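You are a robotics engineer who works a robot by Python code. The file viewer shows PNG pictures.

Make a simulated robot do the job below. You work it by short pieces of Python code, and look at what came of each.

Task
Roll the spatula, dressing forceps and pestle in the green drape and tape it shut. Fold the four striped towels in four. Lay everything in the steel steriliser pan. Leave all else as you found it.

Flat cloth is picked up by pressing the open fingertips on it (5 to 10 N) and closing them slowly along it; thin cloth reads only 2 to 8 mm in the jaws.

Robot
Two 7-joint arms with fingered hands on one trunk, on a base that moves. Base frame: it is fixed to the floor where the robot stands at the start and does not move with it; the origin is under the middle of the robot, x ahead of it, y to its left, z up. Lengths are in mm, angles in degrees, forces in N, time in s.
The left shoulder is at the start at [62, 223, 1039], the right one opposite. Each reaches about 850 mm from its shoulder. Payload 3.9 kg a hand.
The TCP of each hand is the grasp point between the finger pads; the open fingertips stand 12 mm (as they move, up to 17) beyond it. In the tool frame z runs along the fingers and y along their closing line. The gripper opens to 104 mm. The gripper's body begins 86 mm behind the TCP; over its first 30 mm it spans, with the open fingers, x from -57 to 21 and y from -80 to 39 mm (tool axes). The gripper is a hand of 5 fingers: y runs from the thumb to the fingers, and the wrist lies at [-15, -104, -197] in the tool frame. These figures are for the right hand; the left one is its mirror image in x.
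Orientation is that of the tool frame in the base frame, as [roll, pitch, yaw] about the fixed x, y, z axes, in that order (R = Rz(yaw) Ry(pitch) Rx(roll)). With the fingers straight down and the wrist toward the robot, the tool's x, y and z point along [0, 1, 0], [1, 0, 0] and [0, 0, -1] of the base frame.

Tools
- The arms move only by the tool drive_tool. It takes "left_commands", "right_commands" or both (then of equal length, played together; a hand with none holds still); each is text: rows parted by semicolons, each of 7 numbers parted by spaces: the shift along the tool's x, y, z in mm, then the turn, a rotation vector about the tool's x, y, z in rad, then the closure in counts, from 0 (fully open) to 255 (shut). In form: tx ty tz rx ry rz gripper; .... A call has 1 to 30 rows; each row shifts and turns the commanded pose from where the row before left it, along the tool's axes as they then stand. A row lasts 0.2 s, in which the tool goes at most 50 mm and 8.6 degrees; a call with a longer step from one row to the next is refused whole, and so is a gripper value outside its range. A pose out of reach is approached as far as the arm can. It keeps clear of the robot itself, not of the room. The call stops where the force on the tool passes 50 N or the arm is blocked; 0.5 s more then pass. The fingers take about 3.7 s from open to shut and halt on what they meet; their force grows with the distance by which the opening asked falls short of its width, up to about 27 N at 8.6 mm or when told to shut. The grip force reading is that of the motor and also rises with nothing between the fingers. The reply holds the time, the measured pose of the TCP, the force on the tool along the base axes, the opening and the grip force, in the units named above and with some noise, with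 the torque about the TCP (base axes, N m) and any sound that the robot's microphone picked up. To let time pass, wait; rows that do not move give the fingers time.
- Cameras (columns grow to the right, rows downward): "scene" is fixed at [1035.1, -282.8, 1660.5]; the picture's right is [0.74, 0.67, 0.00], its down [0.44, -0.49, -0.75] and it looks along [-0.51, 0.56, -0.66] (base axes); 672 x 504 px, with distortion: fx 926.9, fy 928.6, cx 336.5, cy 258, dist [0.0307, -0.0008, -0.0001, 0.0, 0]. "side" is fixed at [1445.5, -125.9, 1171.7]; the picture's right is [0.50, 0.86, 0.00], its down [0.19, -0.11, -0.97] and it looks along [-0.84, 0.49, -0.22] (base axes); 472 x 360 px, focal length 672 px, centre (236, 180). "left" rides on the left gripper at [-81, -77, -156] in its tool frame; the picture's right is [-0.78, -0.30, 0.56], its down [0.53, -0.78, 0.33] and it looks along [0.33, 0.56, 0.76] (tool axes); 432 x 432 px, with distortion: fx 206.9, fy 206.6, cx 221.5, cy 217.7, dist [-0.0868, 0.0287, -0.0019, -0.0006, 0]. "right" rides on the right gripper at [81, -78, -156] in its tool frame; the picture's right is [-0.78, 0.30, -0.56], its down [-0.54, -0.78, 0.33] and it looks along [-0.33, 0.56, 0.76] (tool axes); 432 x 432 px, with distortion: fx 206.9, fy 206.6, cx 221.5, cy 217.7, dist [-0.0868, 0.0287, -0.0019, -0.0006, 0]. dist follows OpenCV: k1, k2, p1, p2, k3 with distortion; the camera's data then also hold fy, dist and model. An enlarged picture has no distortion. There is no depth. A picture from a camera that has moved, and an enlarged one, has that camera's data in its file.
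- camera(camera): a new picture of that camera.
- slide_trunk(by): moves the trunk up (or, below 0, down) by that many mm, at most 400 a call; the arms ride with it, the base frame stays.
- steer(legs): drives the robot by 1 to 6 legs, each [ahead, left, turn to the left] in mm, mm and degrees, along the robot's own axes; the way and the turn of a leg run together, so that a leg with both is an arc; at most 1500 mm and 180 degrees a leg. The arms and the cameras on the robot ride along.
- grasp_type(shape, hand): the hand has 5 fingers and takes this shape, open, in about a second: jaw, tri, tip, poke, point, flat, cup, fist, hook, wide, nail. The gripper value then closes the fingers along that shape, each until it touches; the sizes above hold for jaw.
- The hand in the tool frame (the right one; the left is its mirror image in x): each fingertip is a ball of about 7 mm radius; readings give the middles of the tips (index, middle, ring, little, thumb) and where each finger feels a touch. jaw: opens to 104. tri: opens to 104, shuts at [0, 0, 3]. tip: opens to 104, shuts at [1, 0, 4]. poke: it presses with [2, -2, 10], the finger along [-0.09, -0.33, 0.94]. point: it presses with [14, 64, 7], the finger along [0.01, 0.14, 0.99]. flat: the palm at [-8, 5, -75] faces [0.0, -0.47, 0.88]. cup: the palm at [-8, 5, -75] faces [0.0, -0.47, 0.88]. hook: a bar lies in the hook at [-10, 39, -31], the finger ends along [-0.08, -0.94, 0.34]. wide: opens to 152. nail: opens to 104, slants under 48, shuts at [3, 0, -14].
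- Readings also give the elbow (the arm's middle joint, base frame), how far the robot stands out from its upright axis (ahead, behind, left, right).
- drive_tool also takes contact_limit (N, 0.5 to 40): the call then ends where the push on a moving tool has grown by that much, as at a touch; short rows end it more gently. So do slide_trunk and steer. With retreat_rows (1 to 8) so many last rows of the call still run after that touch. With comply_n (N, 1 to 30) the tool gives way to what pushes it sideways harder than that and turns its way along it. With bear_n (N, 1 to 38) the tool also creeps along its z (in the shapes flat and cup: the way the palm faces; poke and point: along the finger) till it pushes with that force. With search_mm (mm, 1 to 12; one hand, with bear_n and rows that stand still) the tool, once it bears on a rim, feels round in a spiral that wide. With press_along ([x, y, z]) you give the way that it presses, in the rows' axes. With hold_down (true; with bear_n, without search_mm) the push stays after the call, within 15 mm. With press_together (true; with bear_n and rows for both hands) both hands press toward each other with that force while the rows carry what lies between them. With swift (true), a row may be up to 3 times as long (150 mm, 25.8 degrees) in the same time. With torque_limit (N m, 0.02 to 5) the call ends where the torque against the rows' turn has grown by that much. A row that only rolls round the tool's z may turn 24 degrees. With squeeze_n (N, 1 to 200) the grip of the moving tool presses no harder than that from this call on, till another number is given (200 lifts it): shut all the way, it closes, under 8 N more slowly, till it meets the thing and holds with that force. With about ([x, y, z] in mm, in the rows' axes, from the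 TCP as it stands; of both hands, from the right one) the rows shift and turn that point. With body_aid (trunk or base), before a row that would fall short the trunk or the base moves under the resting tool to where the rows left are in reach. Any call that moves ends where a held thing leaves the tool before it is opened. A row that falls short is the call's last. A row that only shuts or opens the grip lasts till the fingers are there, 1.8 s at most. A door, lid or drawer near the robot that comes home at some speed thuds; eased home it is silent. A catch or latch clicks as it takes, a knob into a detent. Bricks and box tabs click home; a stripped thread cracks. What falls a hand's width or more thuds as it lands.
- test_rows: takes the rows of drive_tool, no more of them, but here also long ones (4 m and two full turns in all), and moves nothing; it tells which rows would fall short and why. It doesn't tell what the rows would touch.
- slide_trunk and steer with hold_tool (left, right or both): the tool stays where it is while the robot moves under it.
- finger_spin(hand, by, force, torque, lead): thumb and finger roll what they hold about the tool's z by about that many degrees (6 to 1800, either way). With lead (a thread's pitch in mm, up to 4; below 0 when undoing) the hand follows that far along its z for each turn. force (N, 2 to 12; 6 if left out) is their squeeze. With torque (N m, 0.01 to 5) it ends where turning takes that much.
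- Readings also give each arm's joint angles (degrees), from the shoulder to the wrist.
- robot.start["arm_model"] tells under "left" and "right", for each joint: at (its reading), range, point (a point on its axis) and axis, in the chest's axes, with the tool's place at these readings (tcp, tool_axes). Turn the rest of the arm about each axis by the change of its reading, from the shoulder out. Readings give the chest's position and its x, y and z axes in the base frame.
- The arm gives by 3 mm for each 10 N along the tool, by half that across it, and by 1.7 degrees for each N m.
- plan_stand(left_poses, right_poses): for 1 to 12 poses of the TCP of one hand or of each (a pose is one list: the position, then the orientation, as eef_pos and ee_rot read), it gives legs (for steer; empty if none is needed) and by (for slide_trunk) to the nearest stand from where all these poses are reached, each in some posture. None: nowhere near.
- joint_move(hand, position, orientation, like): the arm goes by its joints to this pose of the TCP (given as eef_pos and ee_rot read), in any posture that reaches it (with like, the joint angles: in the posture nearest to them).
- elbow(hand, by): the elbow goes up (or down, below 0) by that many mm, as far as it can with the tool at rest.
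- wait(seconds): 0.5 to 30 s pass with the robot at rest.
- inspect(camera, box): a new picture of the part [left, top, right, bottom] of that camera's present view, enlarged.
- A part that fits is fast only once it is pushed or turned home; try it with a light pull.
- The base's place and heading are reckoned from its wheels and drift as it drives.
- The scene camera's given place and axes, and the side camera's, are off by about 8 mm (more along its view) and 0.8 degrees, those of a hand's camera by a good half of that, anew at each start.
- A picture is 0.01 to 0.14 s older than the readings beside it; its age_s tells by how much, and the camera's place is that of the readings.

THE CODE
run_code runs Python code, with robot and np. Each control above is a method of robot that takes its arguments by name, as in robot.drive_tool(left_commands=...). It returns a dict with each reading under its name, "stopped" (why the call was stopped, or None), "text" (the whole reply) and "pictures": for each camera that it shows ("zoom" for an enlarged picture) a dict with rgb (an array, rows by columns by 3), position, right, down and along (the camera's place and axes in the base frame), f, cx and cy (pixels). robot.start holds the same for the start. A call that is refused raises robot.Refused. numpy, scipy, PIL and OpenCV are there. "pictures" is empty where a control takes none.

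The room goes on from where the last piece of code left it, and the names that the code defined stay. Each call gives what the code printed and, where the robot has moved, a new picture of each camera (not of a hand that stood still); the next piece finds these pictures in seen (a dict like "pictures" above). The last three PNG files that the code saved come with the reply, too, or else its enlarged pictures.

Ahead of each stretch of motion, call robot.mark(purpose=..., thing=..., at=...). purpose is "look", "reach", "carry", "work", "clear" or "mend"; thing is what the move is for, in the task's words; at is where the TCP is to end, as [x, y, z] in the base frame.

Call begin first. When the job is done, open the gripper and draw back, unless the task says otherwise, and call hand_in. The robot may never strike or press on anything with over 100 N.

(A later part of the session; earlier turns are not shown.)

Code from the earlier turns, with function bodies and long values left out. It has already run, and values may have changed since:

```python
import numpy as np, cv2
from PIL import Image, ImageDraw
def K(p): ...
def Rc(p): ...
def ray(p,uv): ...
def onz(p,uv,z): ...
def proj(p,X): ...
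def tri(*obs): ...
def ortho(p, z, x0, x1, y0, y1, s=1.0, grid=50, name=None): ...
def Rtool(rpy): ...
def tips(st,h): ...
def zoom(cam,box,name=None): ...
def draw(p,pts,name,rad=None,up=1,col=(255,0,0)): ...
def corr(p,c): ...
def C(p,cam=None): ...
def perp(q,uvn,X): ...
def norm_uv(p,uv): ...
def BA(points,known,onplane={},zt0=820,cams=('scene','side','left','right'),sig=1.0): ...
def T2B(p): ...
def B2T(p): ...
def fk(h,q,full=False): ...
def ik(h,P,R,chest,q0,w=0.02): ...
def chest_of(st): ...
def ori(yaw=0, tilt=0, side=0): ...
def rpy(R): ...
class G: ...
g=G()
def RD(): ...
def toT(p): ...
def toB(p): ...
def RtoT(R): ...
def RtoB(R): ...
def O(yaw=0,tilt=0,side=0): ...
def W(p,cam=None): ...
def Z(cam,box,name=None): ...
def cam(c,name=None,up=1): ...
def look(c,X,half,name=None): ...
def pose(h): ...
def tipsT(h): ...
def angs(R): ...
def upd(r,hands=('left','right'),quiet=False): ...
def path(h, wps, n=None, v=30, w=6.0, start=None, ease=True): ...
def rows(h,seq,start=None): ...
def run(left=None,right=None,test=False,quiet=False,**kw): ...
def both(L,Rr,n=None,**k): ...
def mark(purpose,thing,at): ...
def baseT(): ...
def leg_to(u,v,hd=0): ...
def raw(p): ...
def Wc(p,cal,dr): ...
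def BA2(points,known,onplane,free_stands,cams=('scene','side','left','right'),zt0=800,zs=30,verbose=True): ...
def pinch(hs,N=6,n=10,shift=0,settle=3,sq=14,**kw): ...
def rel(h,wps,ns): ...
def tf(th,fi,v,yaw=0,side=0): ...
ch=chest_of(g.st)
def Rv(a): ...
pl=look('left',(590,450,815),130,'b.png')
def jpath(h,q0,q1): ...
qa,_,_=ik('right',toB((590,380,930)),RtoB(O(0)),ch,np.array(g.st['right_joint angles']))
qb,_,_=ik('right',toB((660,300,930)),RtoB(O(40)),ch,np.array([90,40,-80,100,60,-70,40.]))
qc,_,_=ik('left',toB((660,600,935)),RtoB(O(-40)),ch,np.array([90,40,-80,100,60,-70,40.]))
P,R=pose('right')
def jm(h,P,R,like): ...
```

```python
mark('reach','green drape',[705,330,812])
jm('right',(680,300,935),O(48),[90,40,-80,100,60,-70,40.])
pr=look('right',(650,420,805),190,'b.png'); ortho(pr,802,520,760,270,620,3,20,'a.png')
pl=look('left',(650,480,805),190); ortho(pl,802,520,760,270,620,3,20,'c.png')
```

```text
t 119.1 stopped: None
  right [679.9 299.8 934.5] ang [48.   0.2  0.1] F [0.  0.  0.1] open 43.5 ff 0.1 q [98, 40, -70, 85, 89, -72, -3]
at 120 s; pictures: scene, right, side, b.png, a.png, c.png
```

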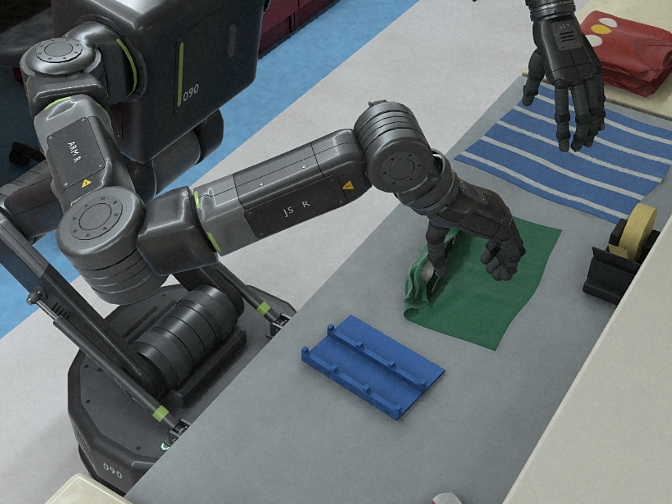

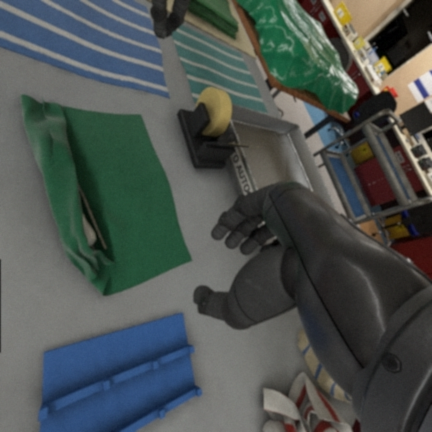

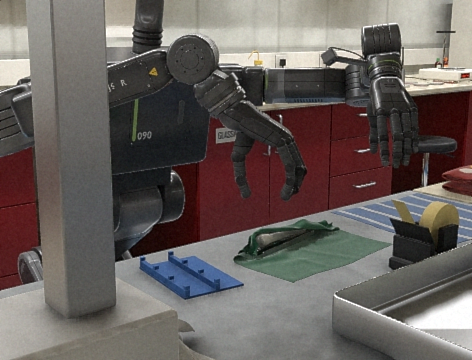

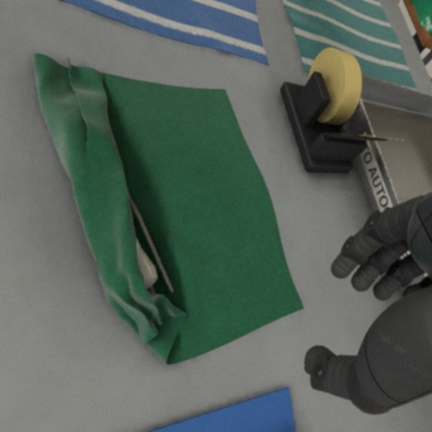

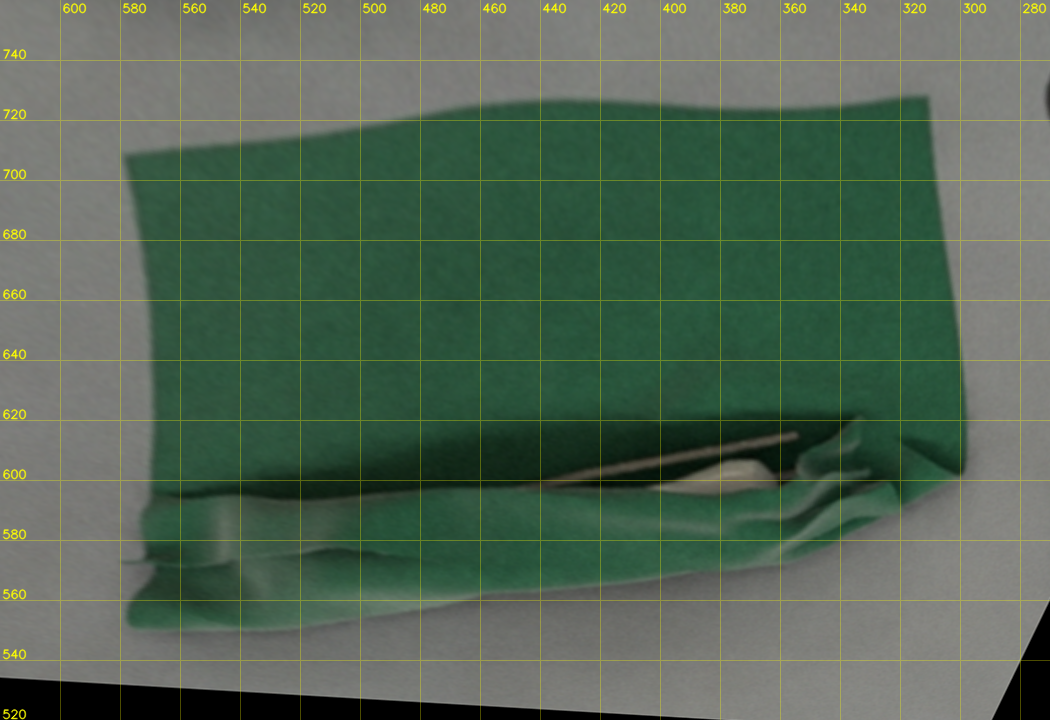

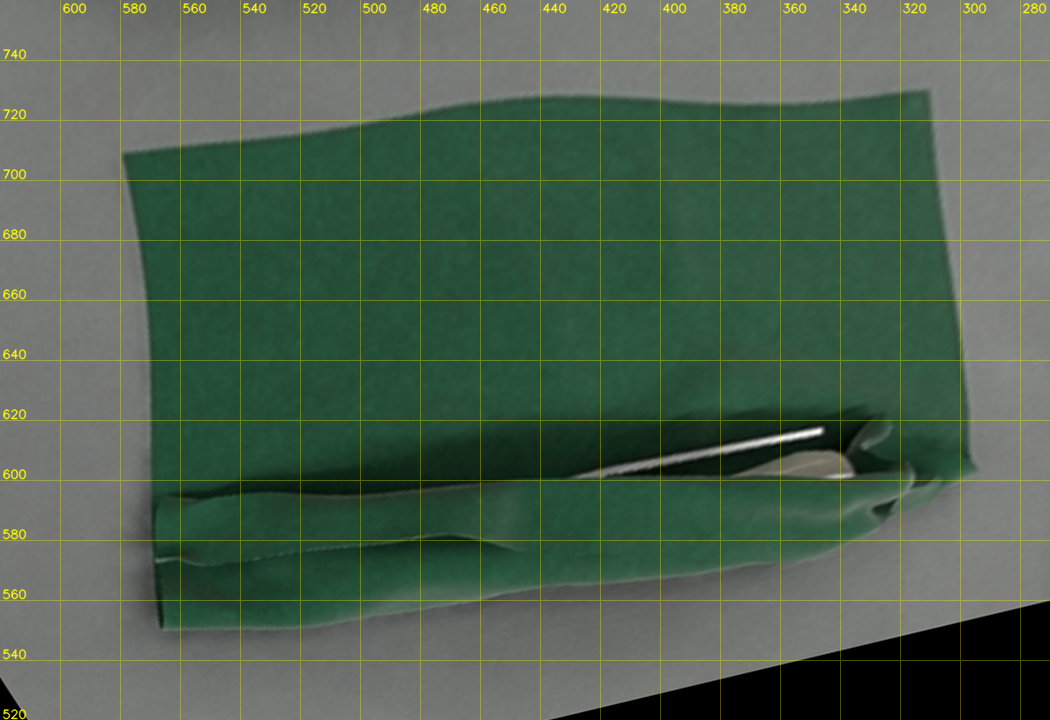

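```python
RL,RR=O(-37,1),O(52,1)
run(**both([((686,558,860),RL,140),((689.7,553,813.5),RL,168)],[((702,328,860),RR,165),((704.3,330.2,813.5),RR,168)],n=13)); print(tipsT('left')[[0,1,4]],tipsT('right')[[0,1,4]])
mark('work','green drape',[530,330,830])
pinch(['left','right'],7,10,0,sq=200); print(g.st['left_fingertips'],g.st['right_fingertips'])
p=look('scene',(660,445,810),190,'a.png')
p=look('right',(704,335,810),60,'b.png')
p=look('left',(690,548,810),60,'c.png')
```

```text
t 125.5 stopped: None
  left [689.8 552.6 813.5] ang [-37.    0.9  -0.2] F [ 0.1 -0.4  0.6] open 34.9 ff 0.0 q [88, 37, -77, 89, 71, -59, 15]
  right [704.2 329.1 814.1] ang [52.2  0.7 -0.1] F [ 0.3 -0.   0.4] open 35.8 ff 0.1 q [86, 34, -72, 79, 83, -61, -12]
   left joints allow a turn about the tool's z of [90.0, -160.0]
   right joints allow a turn about the tool's z of [160.0, -60.0]
[[705.3 533.9 810.9]
 [715.2 546.8 810.5]
 [669.6 567.3 810.4]] [[715.  352.5 809.8]
 [728.3 342.  810.6]
 [689.2 309.5 810.6]]
t 128.9 stopped: stopped in row 9 (left hand): the held thing left the tool; the commanded pose is now the measured one
  left [690.7 550.3 811. ] ang [-37.1   1.2  -0.4] F [0.  0.  0.5] open 13.3 ff 14.1 q [88, 37, -76, 89, 71, -58, 15]
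  right [704.8 331.2 812.2] ang [52.2  1.   0. ] F [-0.  -0.1  0. ] open 13.6 ff 9.9 q [86, 34, -71, 79, 83, -60, -12]
   left_mean force [0.45, -1.16, 6.22]
   right_mean force [-0.14, 1.3, 6.3]
   left joints allow a turn about the tool's z of [90.0, -160.0]
   right joints allow a turn about the tool's z of [160.0, -60.0]
   stopped in row 9 (left hand) the held thing left the tool; the commanded pose is now the measured one
[[-6.1, 9.2, 2.0], [11.1, 12.5, 2.2], [27.1, 9.6, 1.6], [42.2, 11.7, -11.5], [-0.7, -3.2, -1.4]] [[5.5, 9.7, 2.2], [-11.2, 11.5, 1.8], [-27.3, 9.7, 0.2], [-42.8, 12.2, -11.3], [1.5, -1.5, -1.3]]
at 129 s; pictures: scene, right, left, side, a.png, b.png, c.png
```

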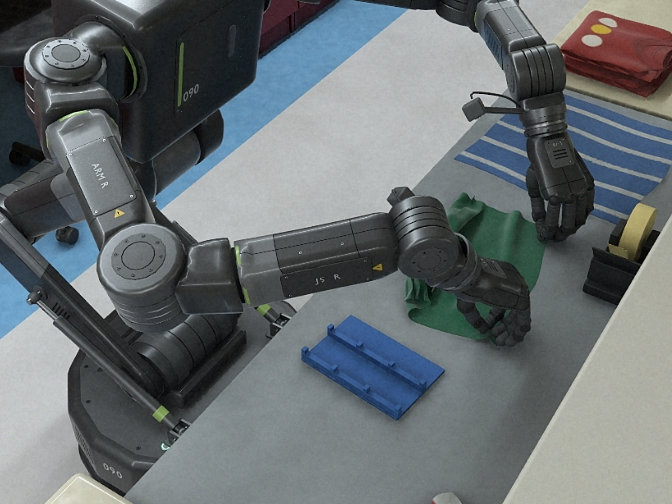

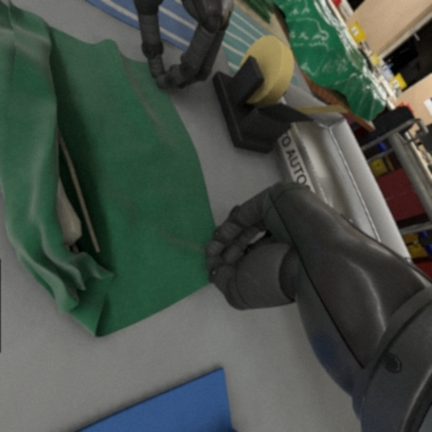

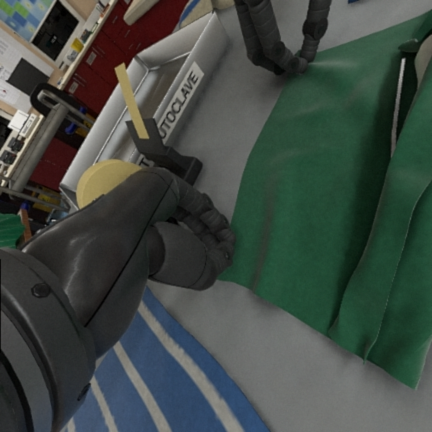

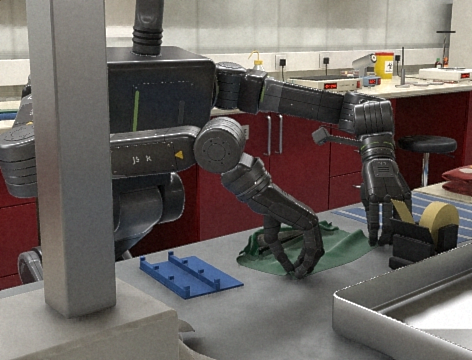

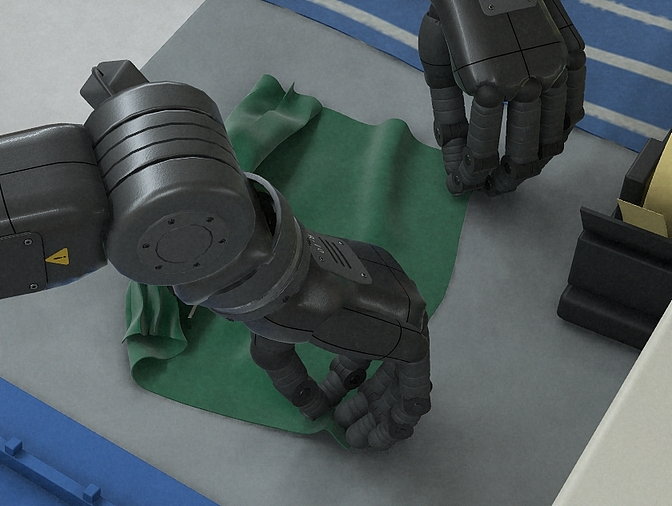

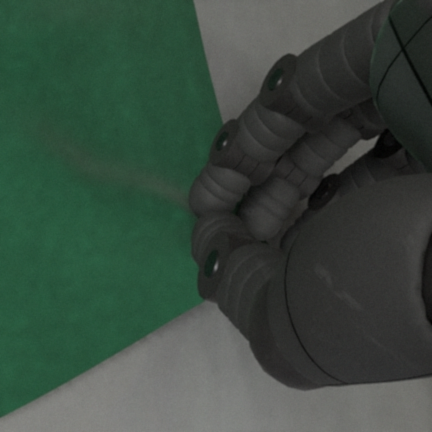

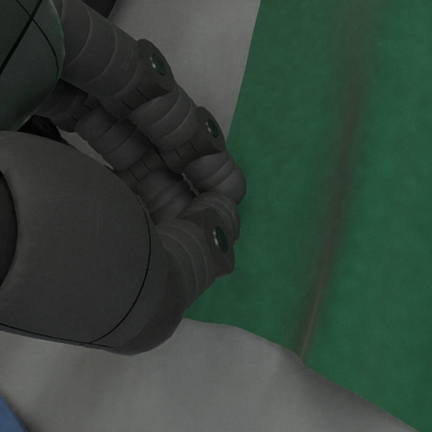

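```python
r=upd(robot.wait(seconds=0.5)); print(g.st['left_fingertips'],g.st['right_fingertips'])
p=look('scene',(704,330,810),50,'a.png')
p=look('scene',(690,550,810),50,'b.png')
p=look('right',(690,550,810),50,'c.png')
```

```text
t 129.7 stopped: None
  left [690.3 550.5 813.5] ang [-37.1   1.3  -0.3] F [-0.3  0.2  4.4] open 12.7 ff 0.0 q [88, 37, -76, 89, 71, -58, 15]
  right [704.3 331.6 813.2] ang [52.2  1.1 -0. ] F [0.2 0.3 0.1] open 12.9 ff 0.0 q [86, 34, -71, 79, 83, -60, -12]
   left_mean force [-0.41, 0.23, 3.3]
   left_touch [None, None, None, None, [-2.8, -17.5, 12.0]]
   right_mean force [0.18, 0.06, 0.16]
[[-5.6, 15.0, 4.5], [11.0, 14.9, 3.7], [27.5, 14.4, 1.2], [43.5, 16.7, -11.6], [-0.2, -15.4, 2.7]] [[5.9, 12.5, 4.1], [-11.4, 13.5, 4.0], [-26.4, 12.5, -0.5], [-42.9, 13.5, -11.2], [-0.6, -12.7, 2.1]]
at 130 s; pictures: scene, side, a.png, b.png, c.png
```

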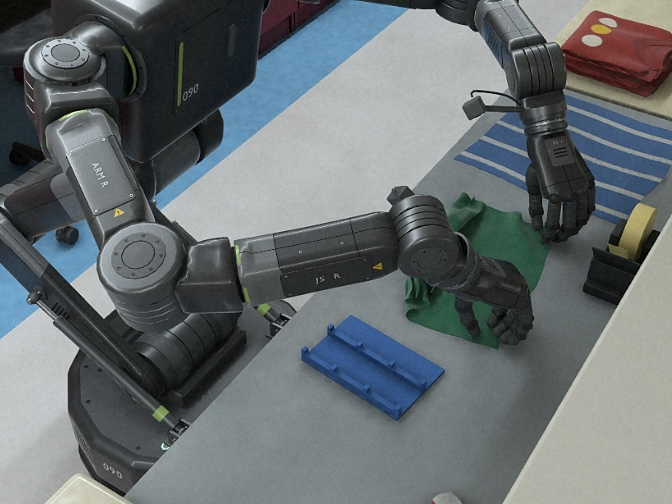

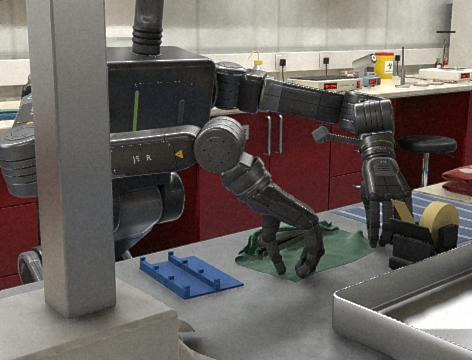

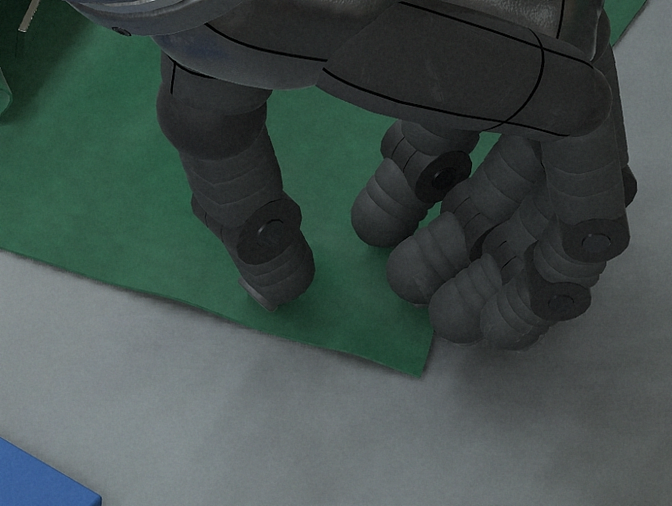

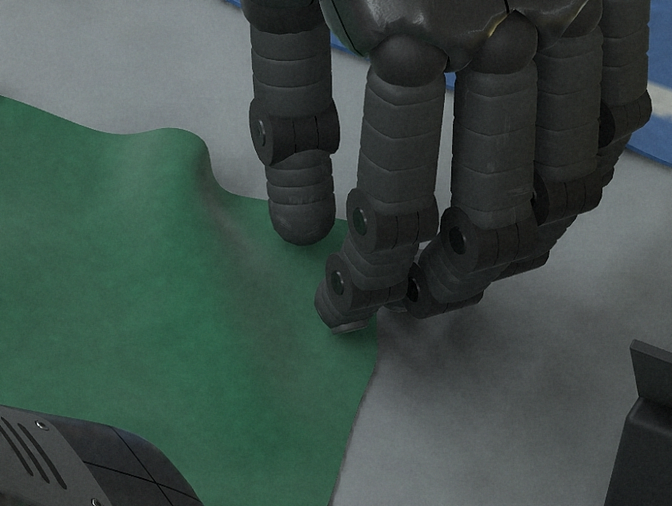

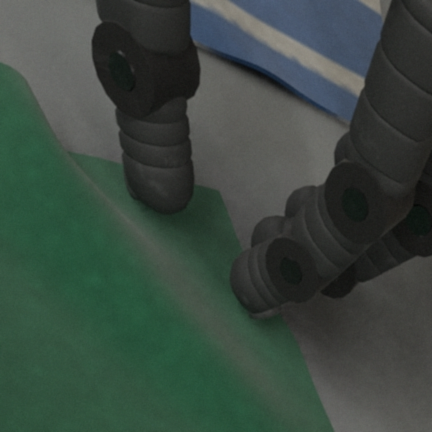

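```python
print(onz(p,(218,190),801.5),onz(p,(72,153),801.5),onz(p,(330,428),801.5))
pr=look('right',(680,440,805),170); ortho(pr,802,580,760,280,610,3,20,'a.png')
pl=look('left',(680,440,805),170); ortho(pl,802,580,760,280,610,3,20,'b.png')
ps=look('scene',(704,330,810),50); print(onz(ps,(420,376),801.5),onz(ps,(0,250),801.5))
```

```text
[697.3 575.4 801.5] [658.8 566.  801.5] [714.2 499.7 801.5]
[731.  315.2 801.5] [639.1 299.8 801.5]
at 130 s; pictures: a.png, b.png
```

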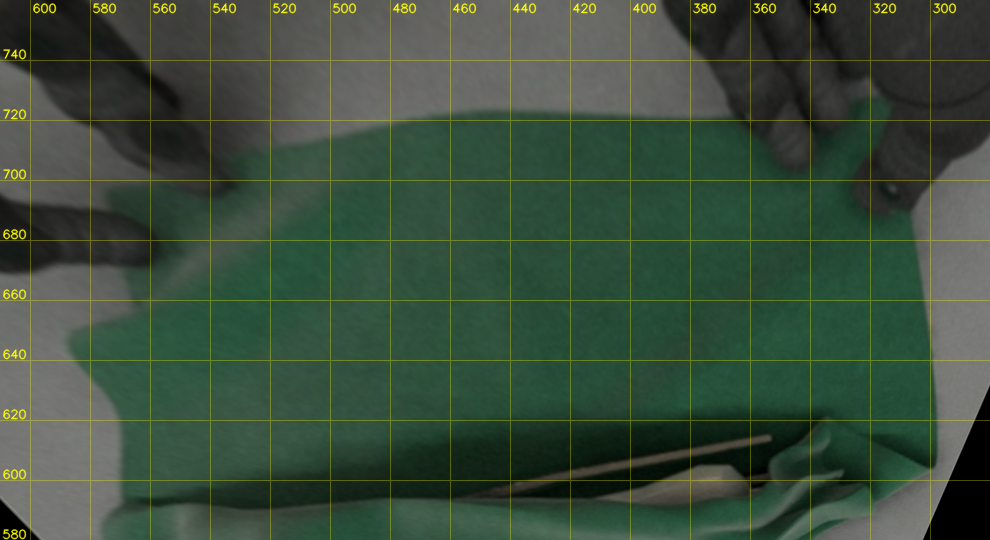

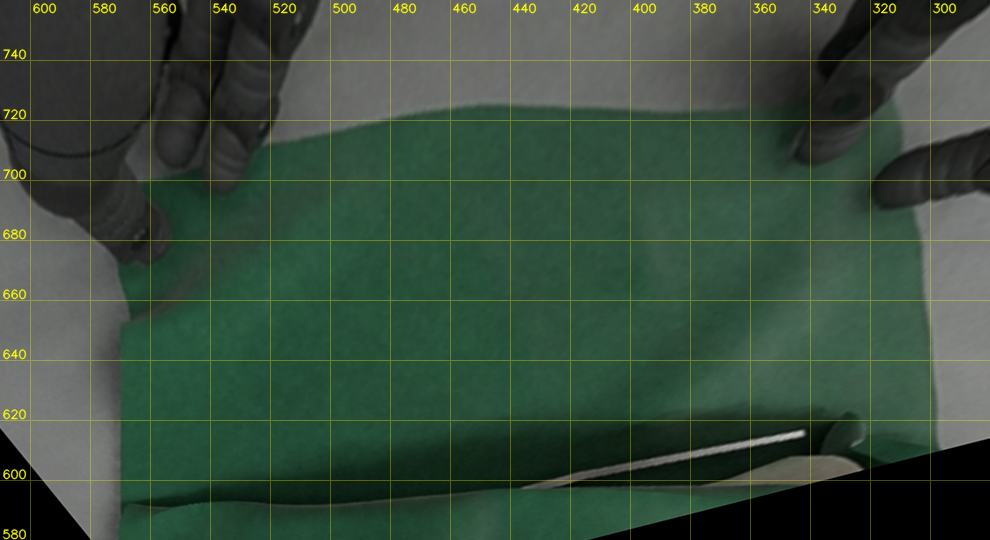

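```python
mark('mend','green drape',[693,342,812])
RL,RR=O(-40,2),O(52,2)
run(**both([((684,547,825),RL,190),((673,539,824),RL,135),((673,539,813.5),RL,130)],[((700,335,822),RR,190),((692.8,342.3,822),RR,135),((692.8,342.3,813.5),RR,130)],n=10),quiet=True); print(tipsT('left')[[0,1,4]],tipsT('right')[[0,1,4]])
def pinch(hs,N=8,n=10,shift=0,settle=3,sq=200,upto=255):
    seq={}
    for h in hs:
        P,R=pose(h); g0=g.grip[h]; sh=shift[h] if isinstance(shift,dict) else shift
        d=R[:,1]*[1,1,0]; s=[(P,R,g0)]*settle
        for i in range(1,n+1): s.append((P+d*sh*i/n,R,g0+(upto-g0)*i/n))
        s+=[s[-1]]*2; seq[h]=s
    r=run(**seq,bear_n=N,squeeze_n=sq)
    if r['stopped'] and 'left the tool' in r['stopped']:
        r=run(**{h:[(*pose(h),upto)]*3 for h in hs},bear_n=N)
    print([g.st[h+'_fingertips'] for h in hs]); return r
pinch(['left','right'],9,13,6)
p=look('right',(675,535,810),60,'a.png')
p=look('left',(693,342,810),60,'b.png')
p=look('scene',(670,445,810),190,'c.png')
```

```text
[[693.8 513.7 811. ]
 [704.9 526.6 810.6]
 [647.4 559.4 809. ]] [[707.3 370.9 811.2]
 [720.8 360.3 810.3]
 [673.1 315.6 810.2]]
t 139.5 stopped: None
  left [678.  533.5 811.6] ang [-40.1   2.4  -0.1] F [-1.5  0.1 10.1] open 5.0 ff 26.8 q [87, 37, -76, 91, 70, -57, 15]
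  right [697.9 348.4 811.3] ang [52.2  2.5 -0.1] F [ 1.1 -0.7  9.6] open 7.7 ff 27.1 q [85, 33, -71, 81, 81, -59, -9]
   left_mean force [-0.83, -0.52, 10.22]
   right_mean force [-0.29, -0.28, 9.67]
   right_touch [[10.7, 11.1, 10.7], None, None, None, None]
   left joints allow a turn about the tool's z of [100.0, -170.0]
   right joints allow a turn about the tool's z of [160.0, -70.0]
[[[-5.2, 8.2, 3.4], [10.2, 7.6, 2.0], [26.7, 4.7, 0.5], [43.0, 6.5, -12.0], [0.0, 4.1, -1.5]], [[6.7, 11.7, 2.6], [-11.5, 7.9, 2.0], [-27.7, 8.0, 0.8], [-42.7, 9.4, -12.4], [1.0, 1.4, -1.0]]]
at 141 s; pictures: scene, right, left, side, a.png, b.png, c.png
```

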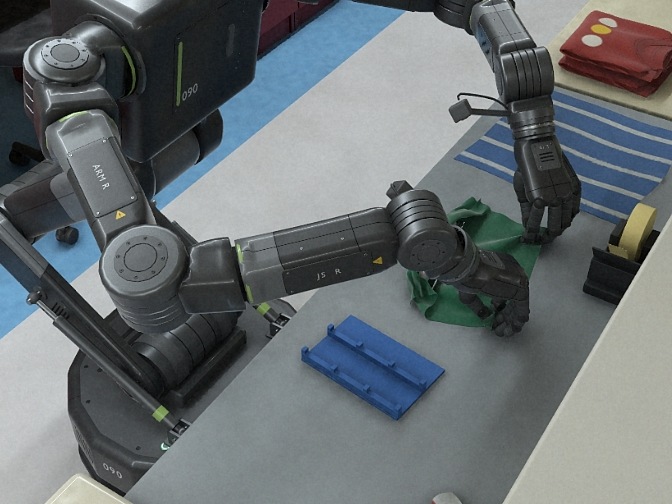

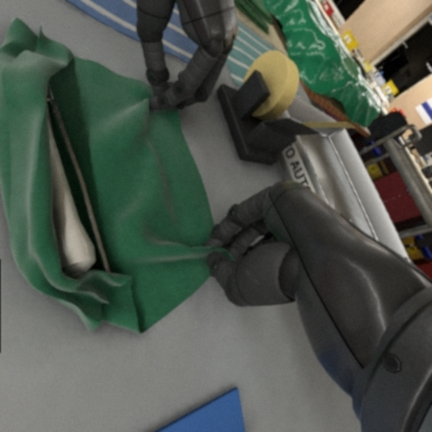

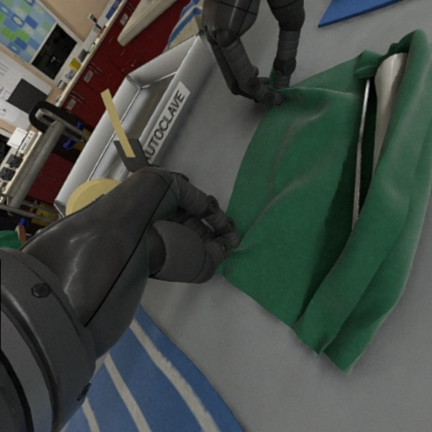

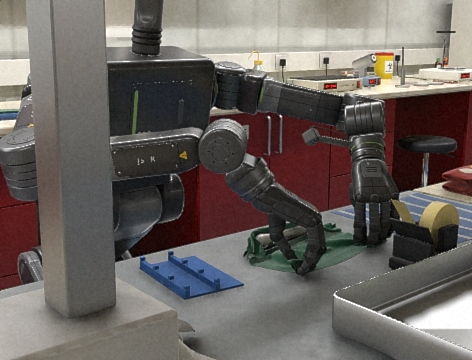

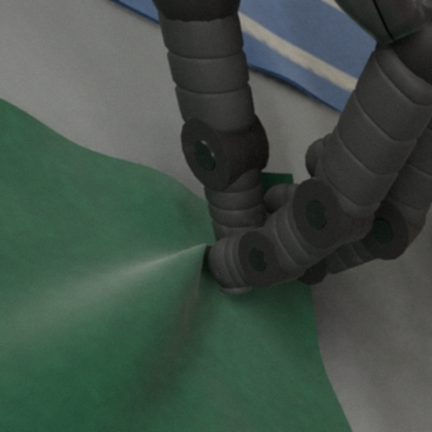

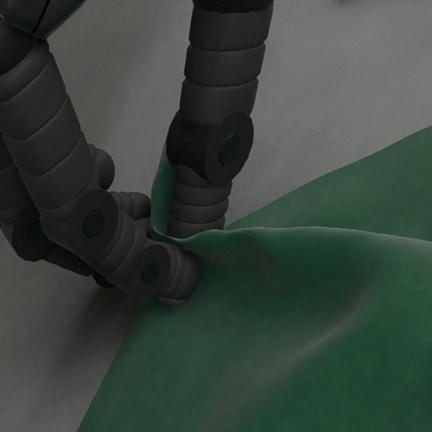

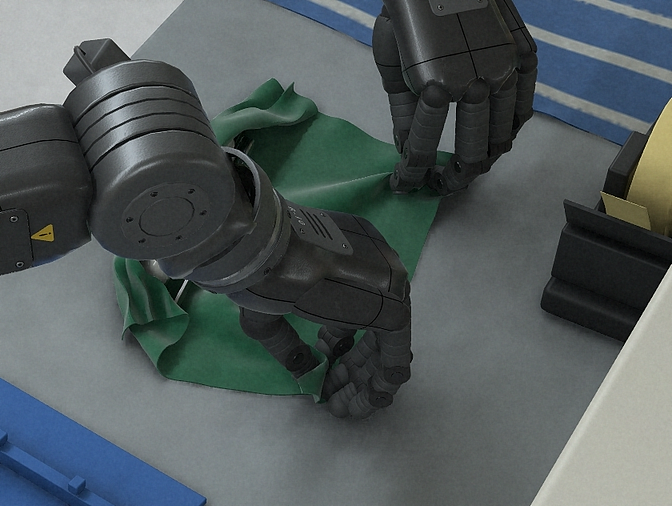

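```python
pr=look('right',(590,420,815),120,'a.png')
ps=look('side',(590,400,820),90,'b.png')
pl=look('left',(590,440,815),130,'c.png')
```

```text
at 141 s; pictures: a.png, b.png, c.png
```

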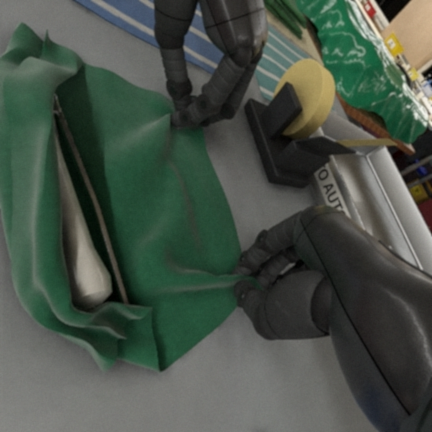

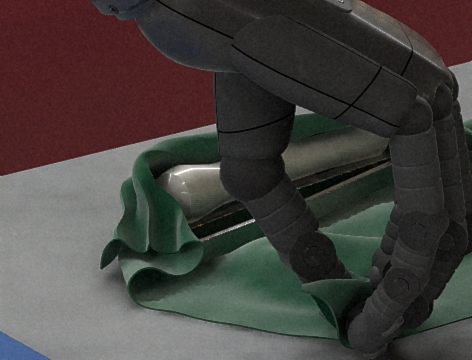

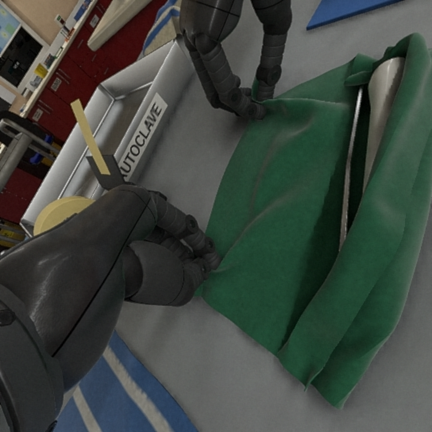

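```python
ortho(pr,822,530,680,290,590,3.5,10,'a.png');ortho(pl,822,530,680,290,590,3.5,10,'b.png');print(pr['position'],pl['position'])
```

```text
[587.  333.4 959.9] [563.6 530.8 961.5]
at 141 s; pictures: a.png, b.png
```

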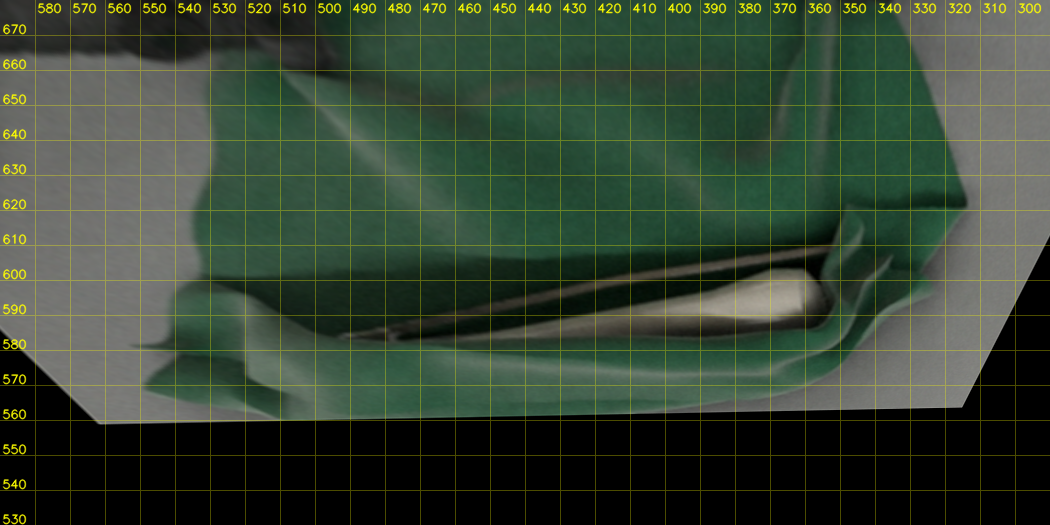

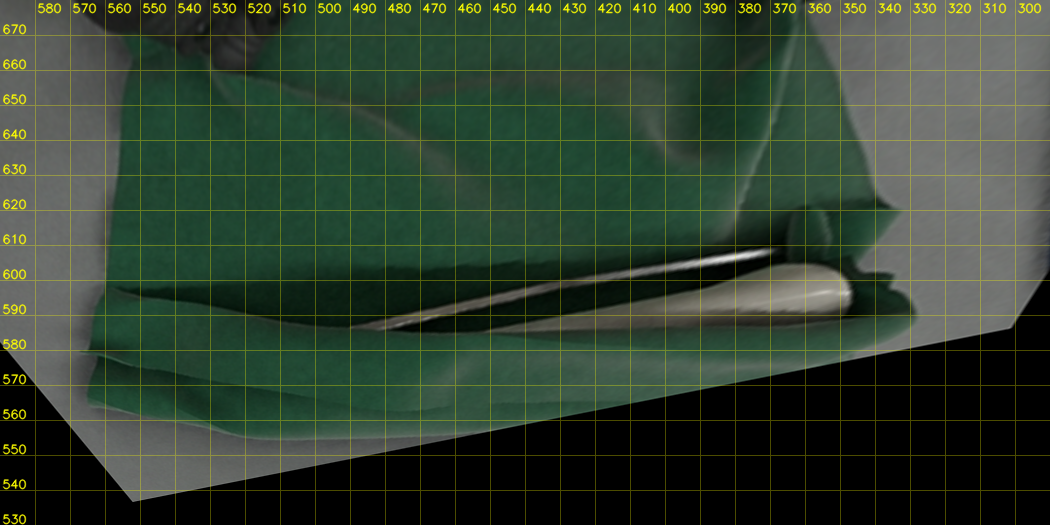

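```python
mark('work','green drape',[552,348,830])
L=[((662,533,848),Rv(6)@RL),((620,533,877),Rv(15)@RL),((578,533,878),Rv(22)@RL)]
Rr=[((682,349,848),Rv(6)@RR),((642,350,875),Rv(15)@RR),((600,350,876),Rv(22)@RR)]
run(**both(L+[((530,533,830),Rv(32)@RL)],Rr+[((552,349,830),Rv(32)@RR)]),test=True)
run(**both(L,Rr,n=13))
p=look('side',(600,430,840),130,'a.png')
p=look('scene',(610,440,830),170,'b.png')
p=look('right',(590,440,830),130,'c.png')
```

```text
9 rows: every row is in reach
left fingertips at the last pose, as now bent (base frame): [[433.0, 598.0, 821.0], [444.0, 616.0, 830.0], [448.0, 630.0, 834.0], [448.0, 641.0, 851.0], [435.0, 607.0, 828.0]]
right fingertips at the last pose, as now bent (base frame): [[483.0, 444.0, 823.0], [495.0, 432.0, 830.0], [506.0, 422.0, 838.0], [512.0, 415.0, 855.0], [481.0, 432.0, 825.0]]
t 143.6 stopped: None
  left [578.5 533.9 872.8] ang [-42.8  18.   14.7] F [ 0.1 -0.4  0. ] open 1.8 ff 27.3 q [84, 50, -74, 130, 39, -63, 40]
  right [599.5 350.3 870.1] ang [ 54.7  14.8 -17.6] F [0.5 0.6 0.3] open 3.8 ff 27.5 q [83, 50, -70, 122, 51, -56, 19]
   left joints allow a turn about the tool's z of [220.0, -60.0]
   right joints allow a turn about the tool's z of [80.0, -200.0]
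at 145 s; pictures: scene, right, left, side, a.png, b.png, c.png
```

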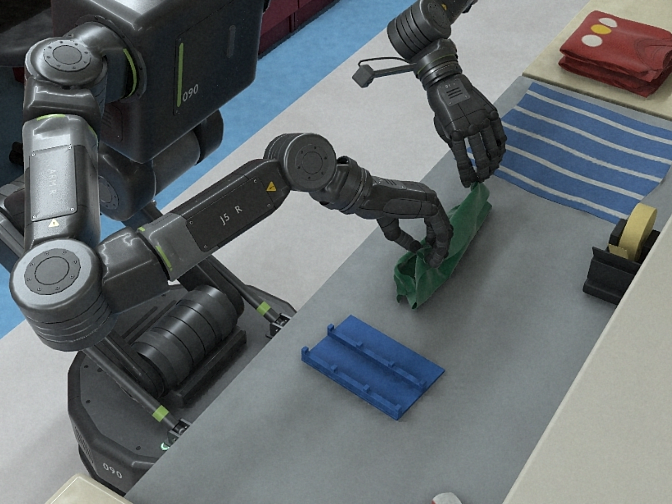

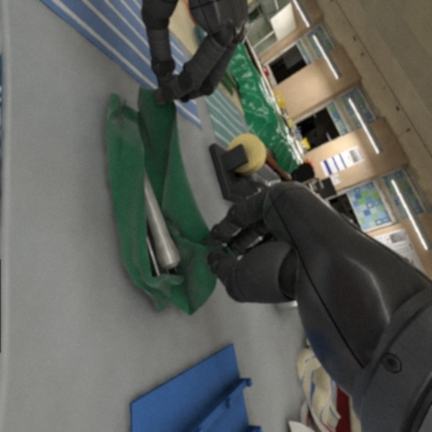

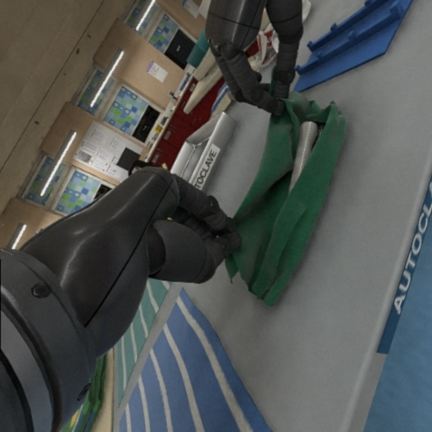

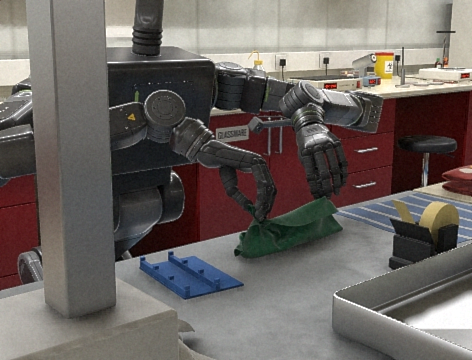

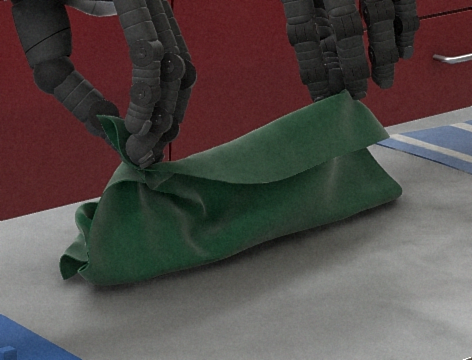

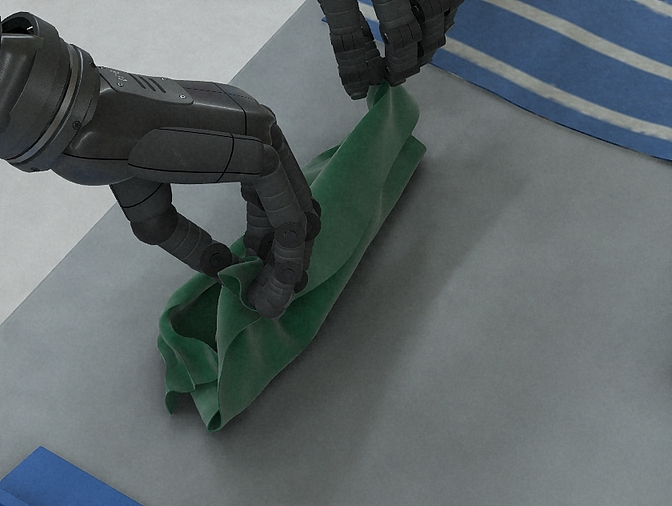

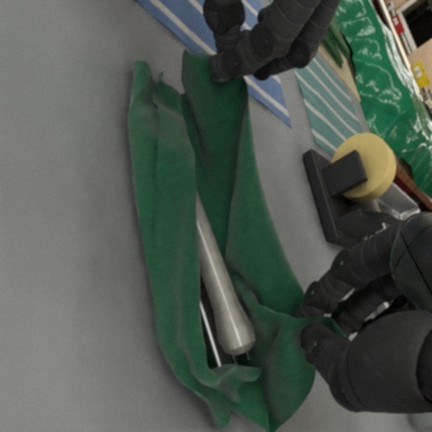

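```python
L=[((545,533,862),Rv(28)@RL),((526,534,828),Rv(32)@RL)]
Rr=[((567,349,860),Rv(28)@RR),((548,348,828),Rv(32)@RR)]
run(**both(L,Rr,n=9))
p=look('side',(580,430,820),130,'a.png')
p=look('left',(570,440,820),120,'b.png')
p=look('right',(570,440,820),120,'c.png')
```

```text
t 150.8 stopped: None
  left [525.9 534.2 827.3] ang [-45.3  25.7  22.2] F [ 0.3 -0.5  0. ] open 1.7 ff 26.8 q [70, 54, -80, 142, 7, -65, 50]
  right [548.4 347.9 827.8] ang [ 57.1  20.5 -26.6] F [0.4 1.1 0.6] open 3.6 ff 27.2 q [68, 54, -72, 136, 21, -55, 30]
   left joints allow a turn about the tool's z of [290.0, -100.0]
   right joints allow a turn about the tool's z of [120.0, -270.0]
at 152 s; pictures: scene, right, left, side, a.png, b.png, c.png
```

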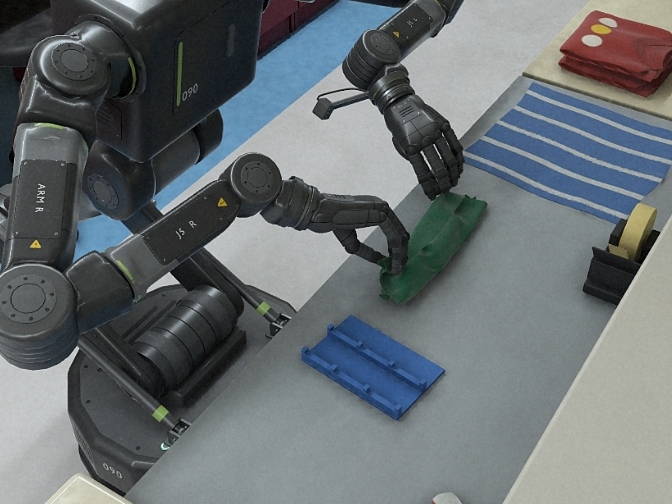

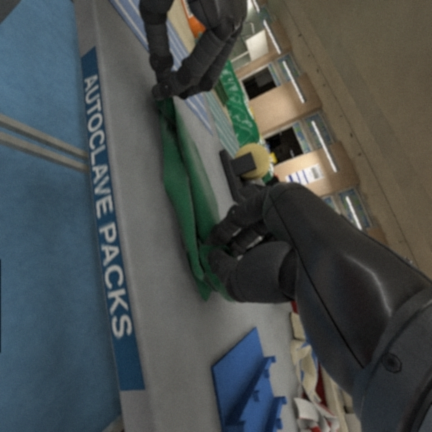

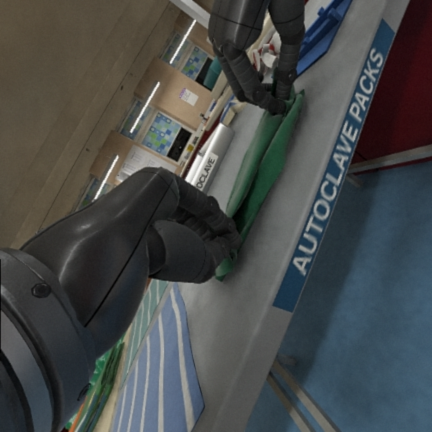

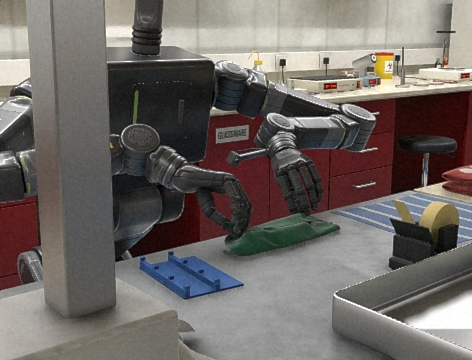

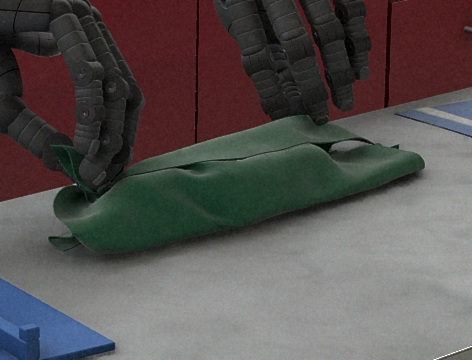

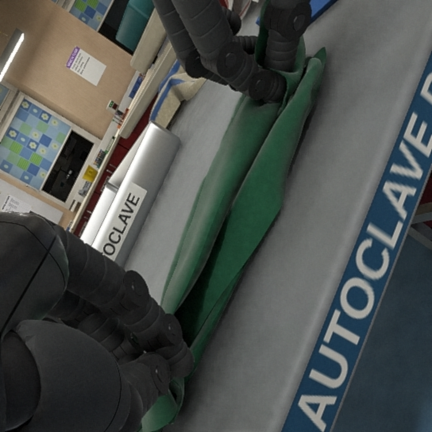

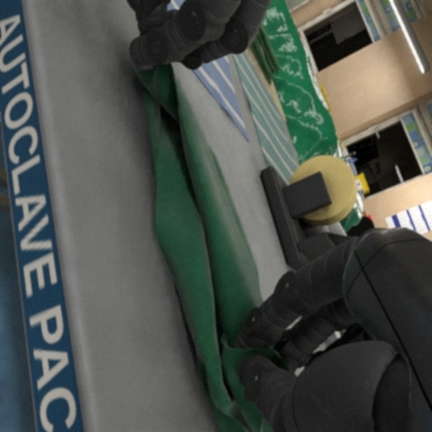

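```python
pl=look('left',(548,460,812),70,'a.png')
pr=look('right',(548,440,812),70,'b.png')
p=look('scene',(570,440,820),130,'c.png'); print(pl['position'],pr['position'])
```

```text
[348.7 530.1 894.5] [375.6 335.7 896.5]
at 157 s; pictures: a.png, b.png, c.png
```

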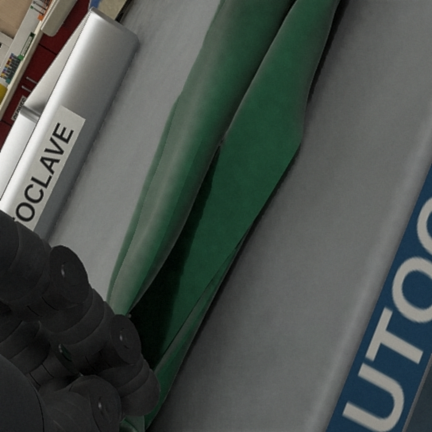

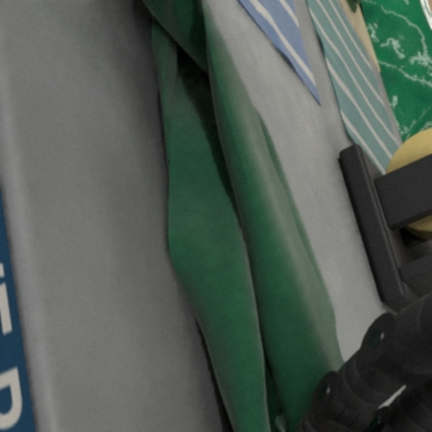

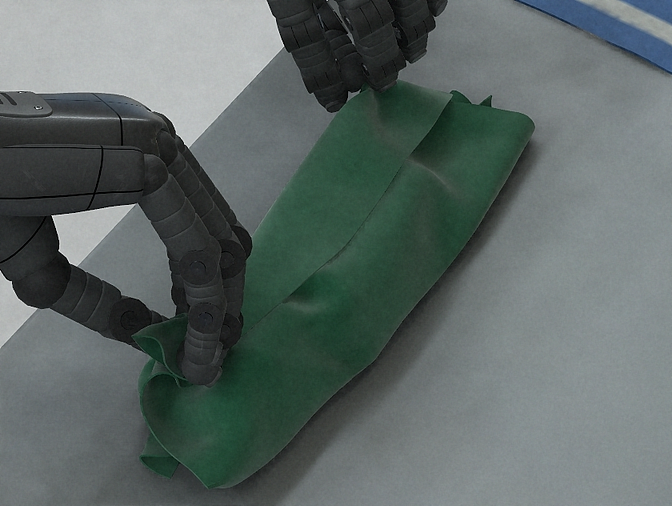

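```python
def view(p,X,half,name=None,W_=900,H_=500):
    # upright virtual view from the camera's own place toward X
    o=np.array(p['position']);a=np.array(X,float)-o;d=np.linalg.norm(a);a/=d;r=np.cross(a,[0,0,1]);r/=np.linalg.norm(r);dn=np.cross(a,r)
    f=W_/2*d/half; uu,vv=np.meshgrid(np.arange(W_)-W_/2,np.arange(H_)-H_/2)
    D=(a[None,None]+uu[...,None]/f*r+vv[...,None]/f*dn).reshape(-1,3); uv=proj(p,o+D*100).reshape(H_,W_,2).astype(np.float32)
    im=cv2.remap(p['rgb'],uv[...,0],uv[...,1],cv2.INTER_CUBIC)
    if name: Image.fromarray(im).save(name)
    return dict(rgb=im,position=o,right=r,down=dn,along=a,f=f,cx=W_/2,cy=H_/2,T=True,cam=p['cam'])
print(tri((pl,(303,143)),(pr,(168,248))))
ortho(p,822,500,650,290,590,3.5,10,'c.png')
v1=view(look('left',(548,440,812),125),(548,440,815),130,'a.png');v2=view(look('right',(548,440,812),125),(548,440,815),130,'b.png')
```

```text
(array([530.5, 428.6, 800.5]), array([0.2, 0.2]))
at 161 s; pictures: c.png, a.png, b.png
```

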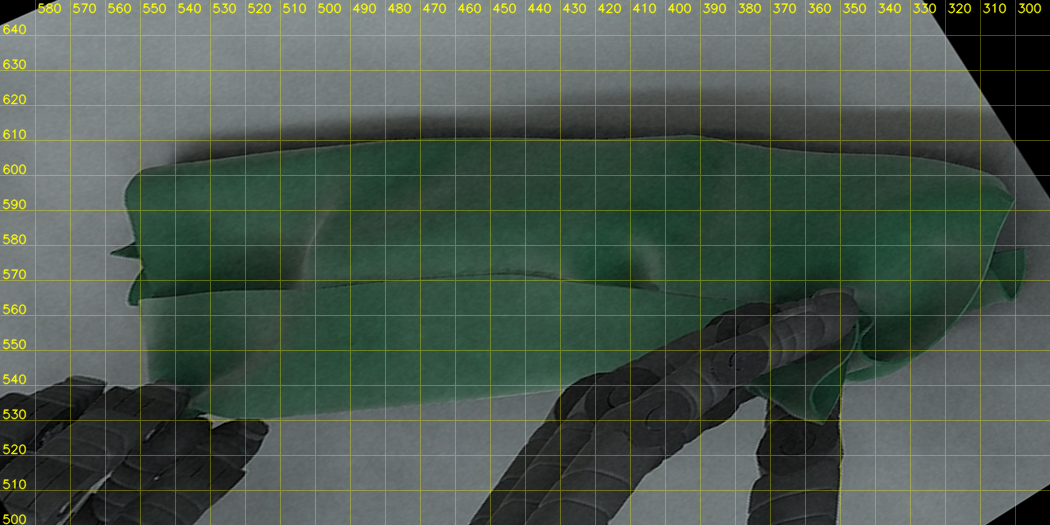

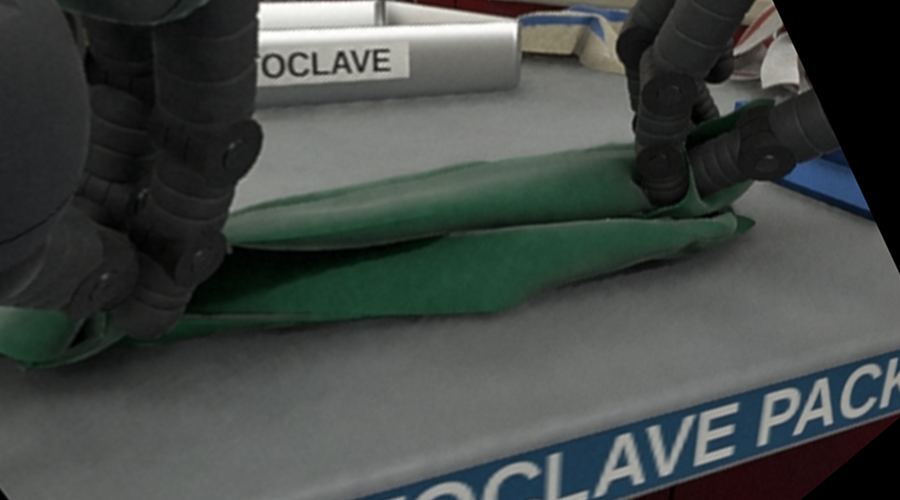

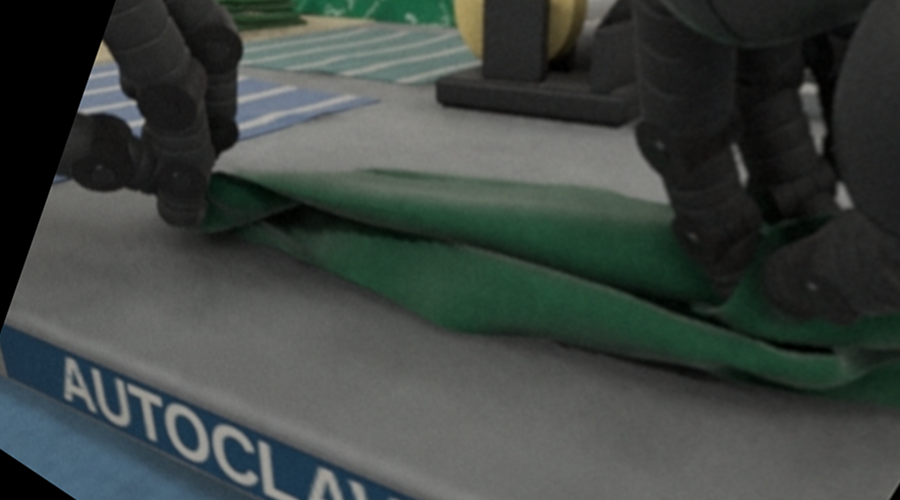

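```python
mark('mend','green drape',[560,349,830])
Pl,Rl=pose('left');Pr,Rr_=pose('right')
a=np.array([12,0,3.]);
L=[[(Pl+a+[2,0,0],Rl,255)],(Pl+a+[2,0,1],Rl,195),(Pl+a+[0,3,8],Rl,180),[(Pl+a+[-6,12,35],Rv(25)@O(-35),170),((505,575,900),O(-15,20),160)]]
Rr=[[(Pr+a,Rr_,255)],(Pr+a+[0,0,1],Rr_,195),(Pr+a+[0,-3,8],Rr_,180),[(Pr+a+[-6,-8,35],Rv(25)@O(45),170),((510,345,890),O(15,20),160)]]
run(left=rel('left',L,[3,4,2,10]),right=rel('right',Rr,[3,4,2,10]))
p=look('scene',(570,440,820),150,'c.png')
pl=look('left',(555,440,812),150);pr=look('right',(555,440,812),150)
v1=view(pl,(555,440,815),140,'a.png');v2=view(pr,(555,440,815),140,'b.png')
```

```text
t 166.3 stopped: None
  left [522.9 558.7 885.4] ang [-26.8  20.8   7.9] F [ 0.5 -0.2  0.1] open 37.7 ff 0.0 q [81, 54, -70, 144, 32, -78, 60]
  right [529.7 341.3 887.3] ang [26.  20.7 -6.3] F [0.3 0.7 0. ] open 34.3 ff 0.0 q [76, 49, -64, 142, 32, -82, 57]
   left hand out of reach, approached as far as the arm can row 16 (row 16: joint 4 at its end (1 is at the shoulder); short by 9.0 mm and 4.0 degrees)
   left joints allow a turn about the tool's z of [250.0, 0.0]
   right joints allow a turn about the tool's z of [40.0, -240.0]
at 166 s; pictures: scene, right, left, side, c.png, a.png, b.png
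```

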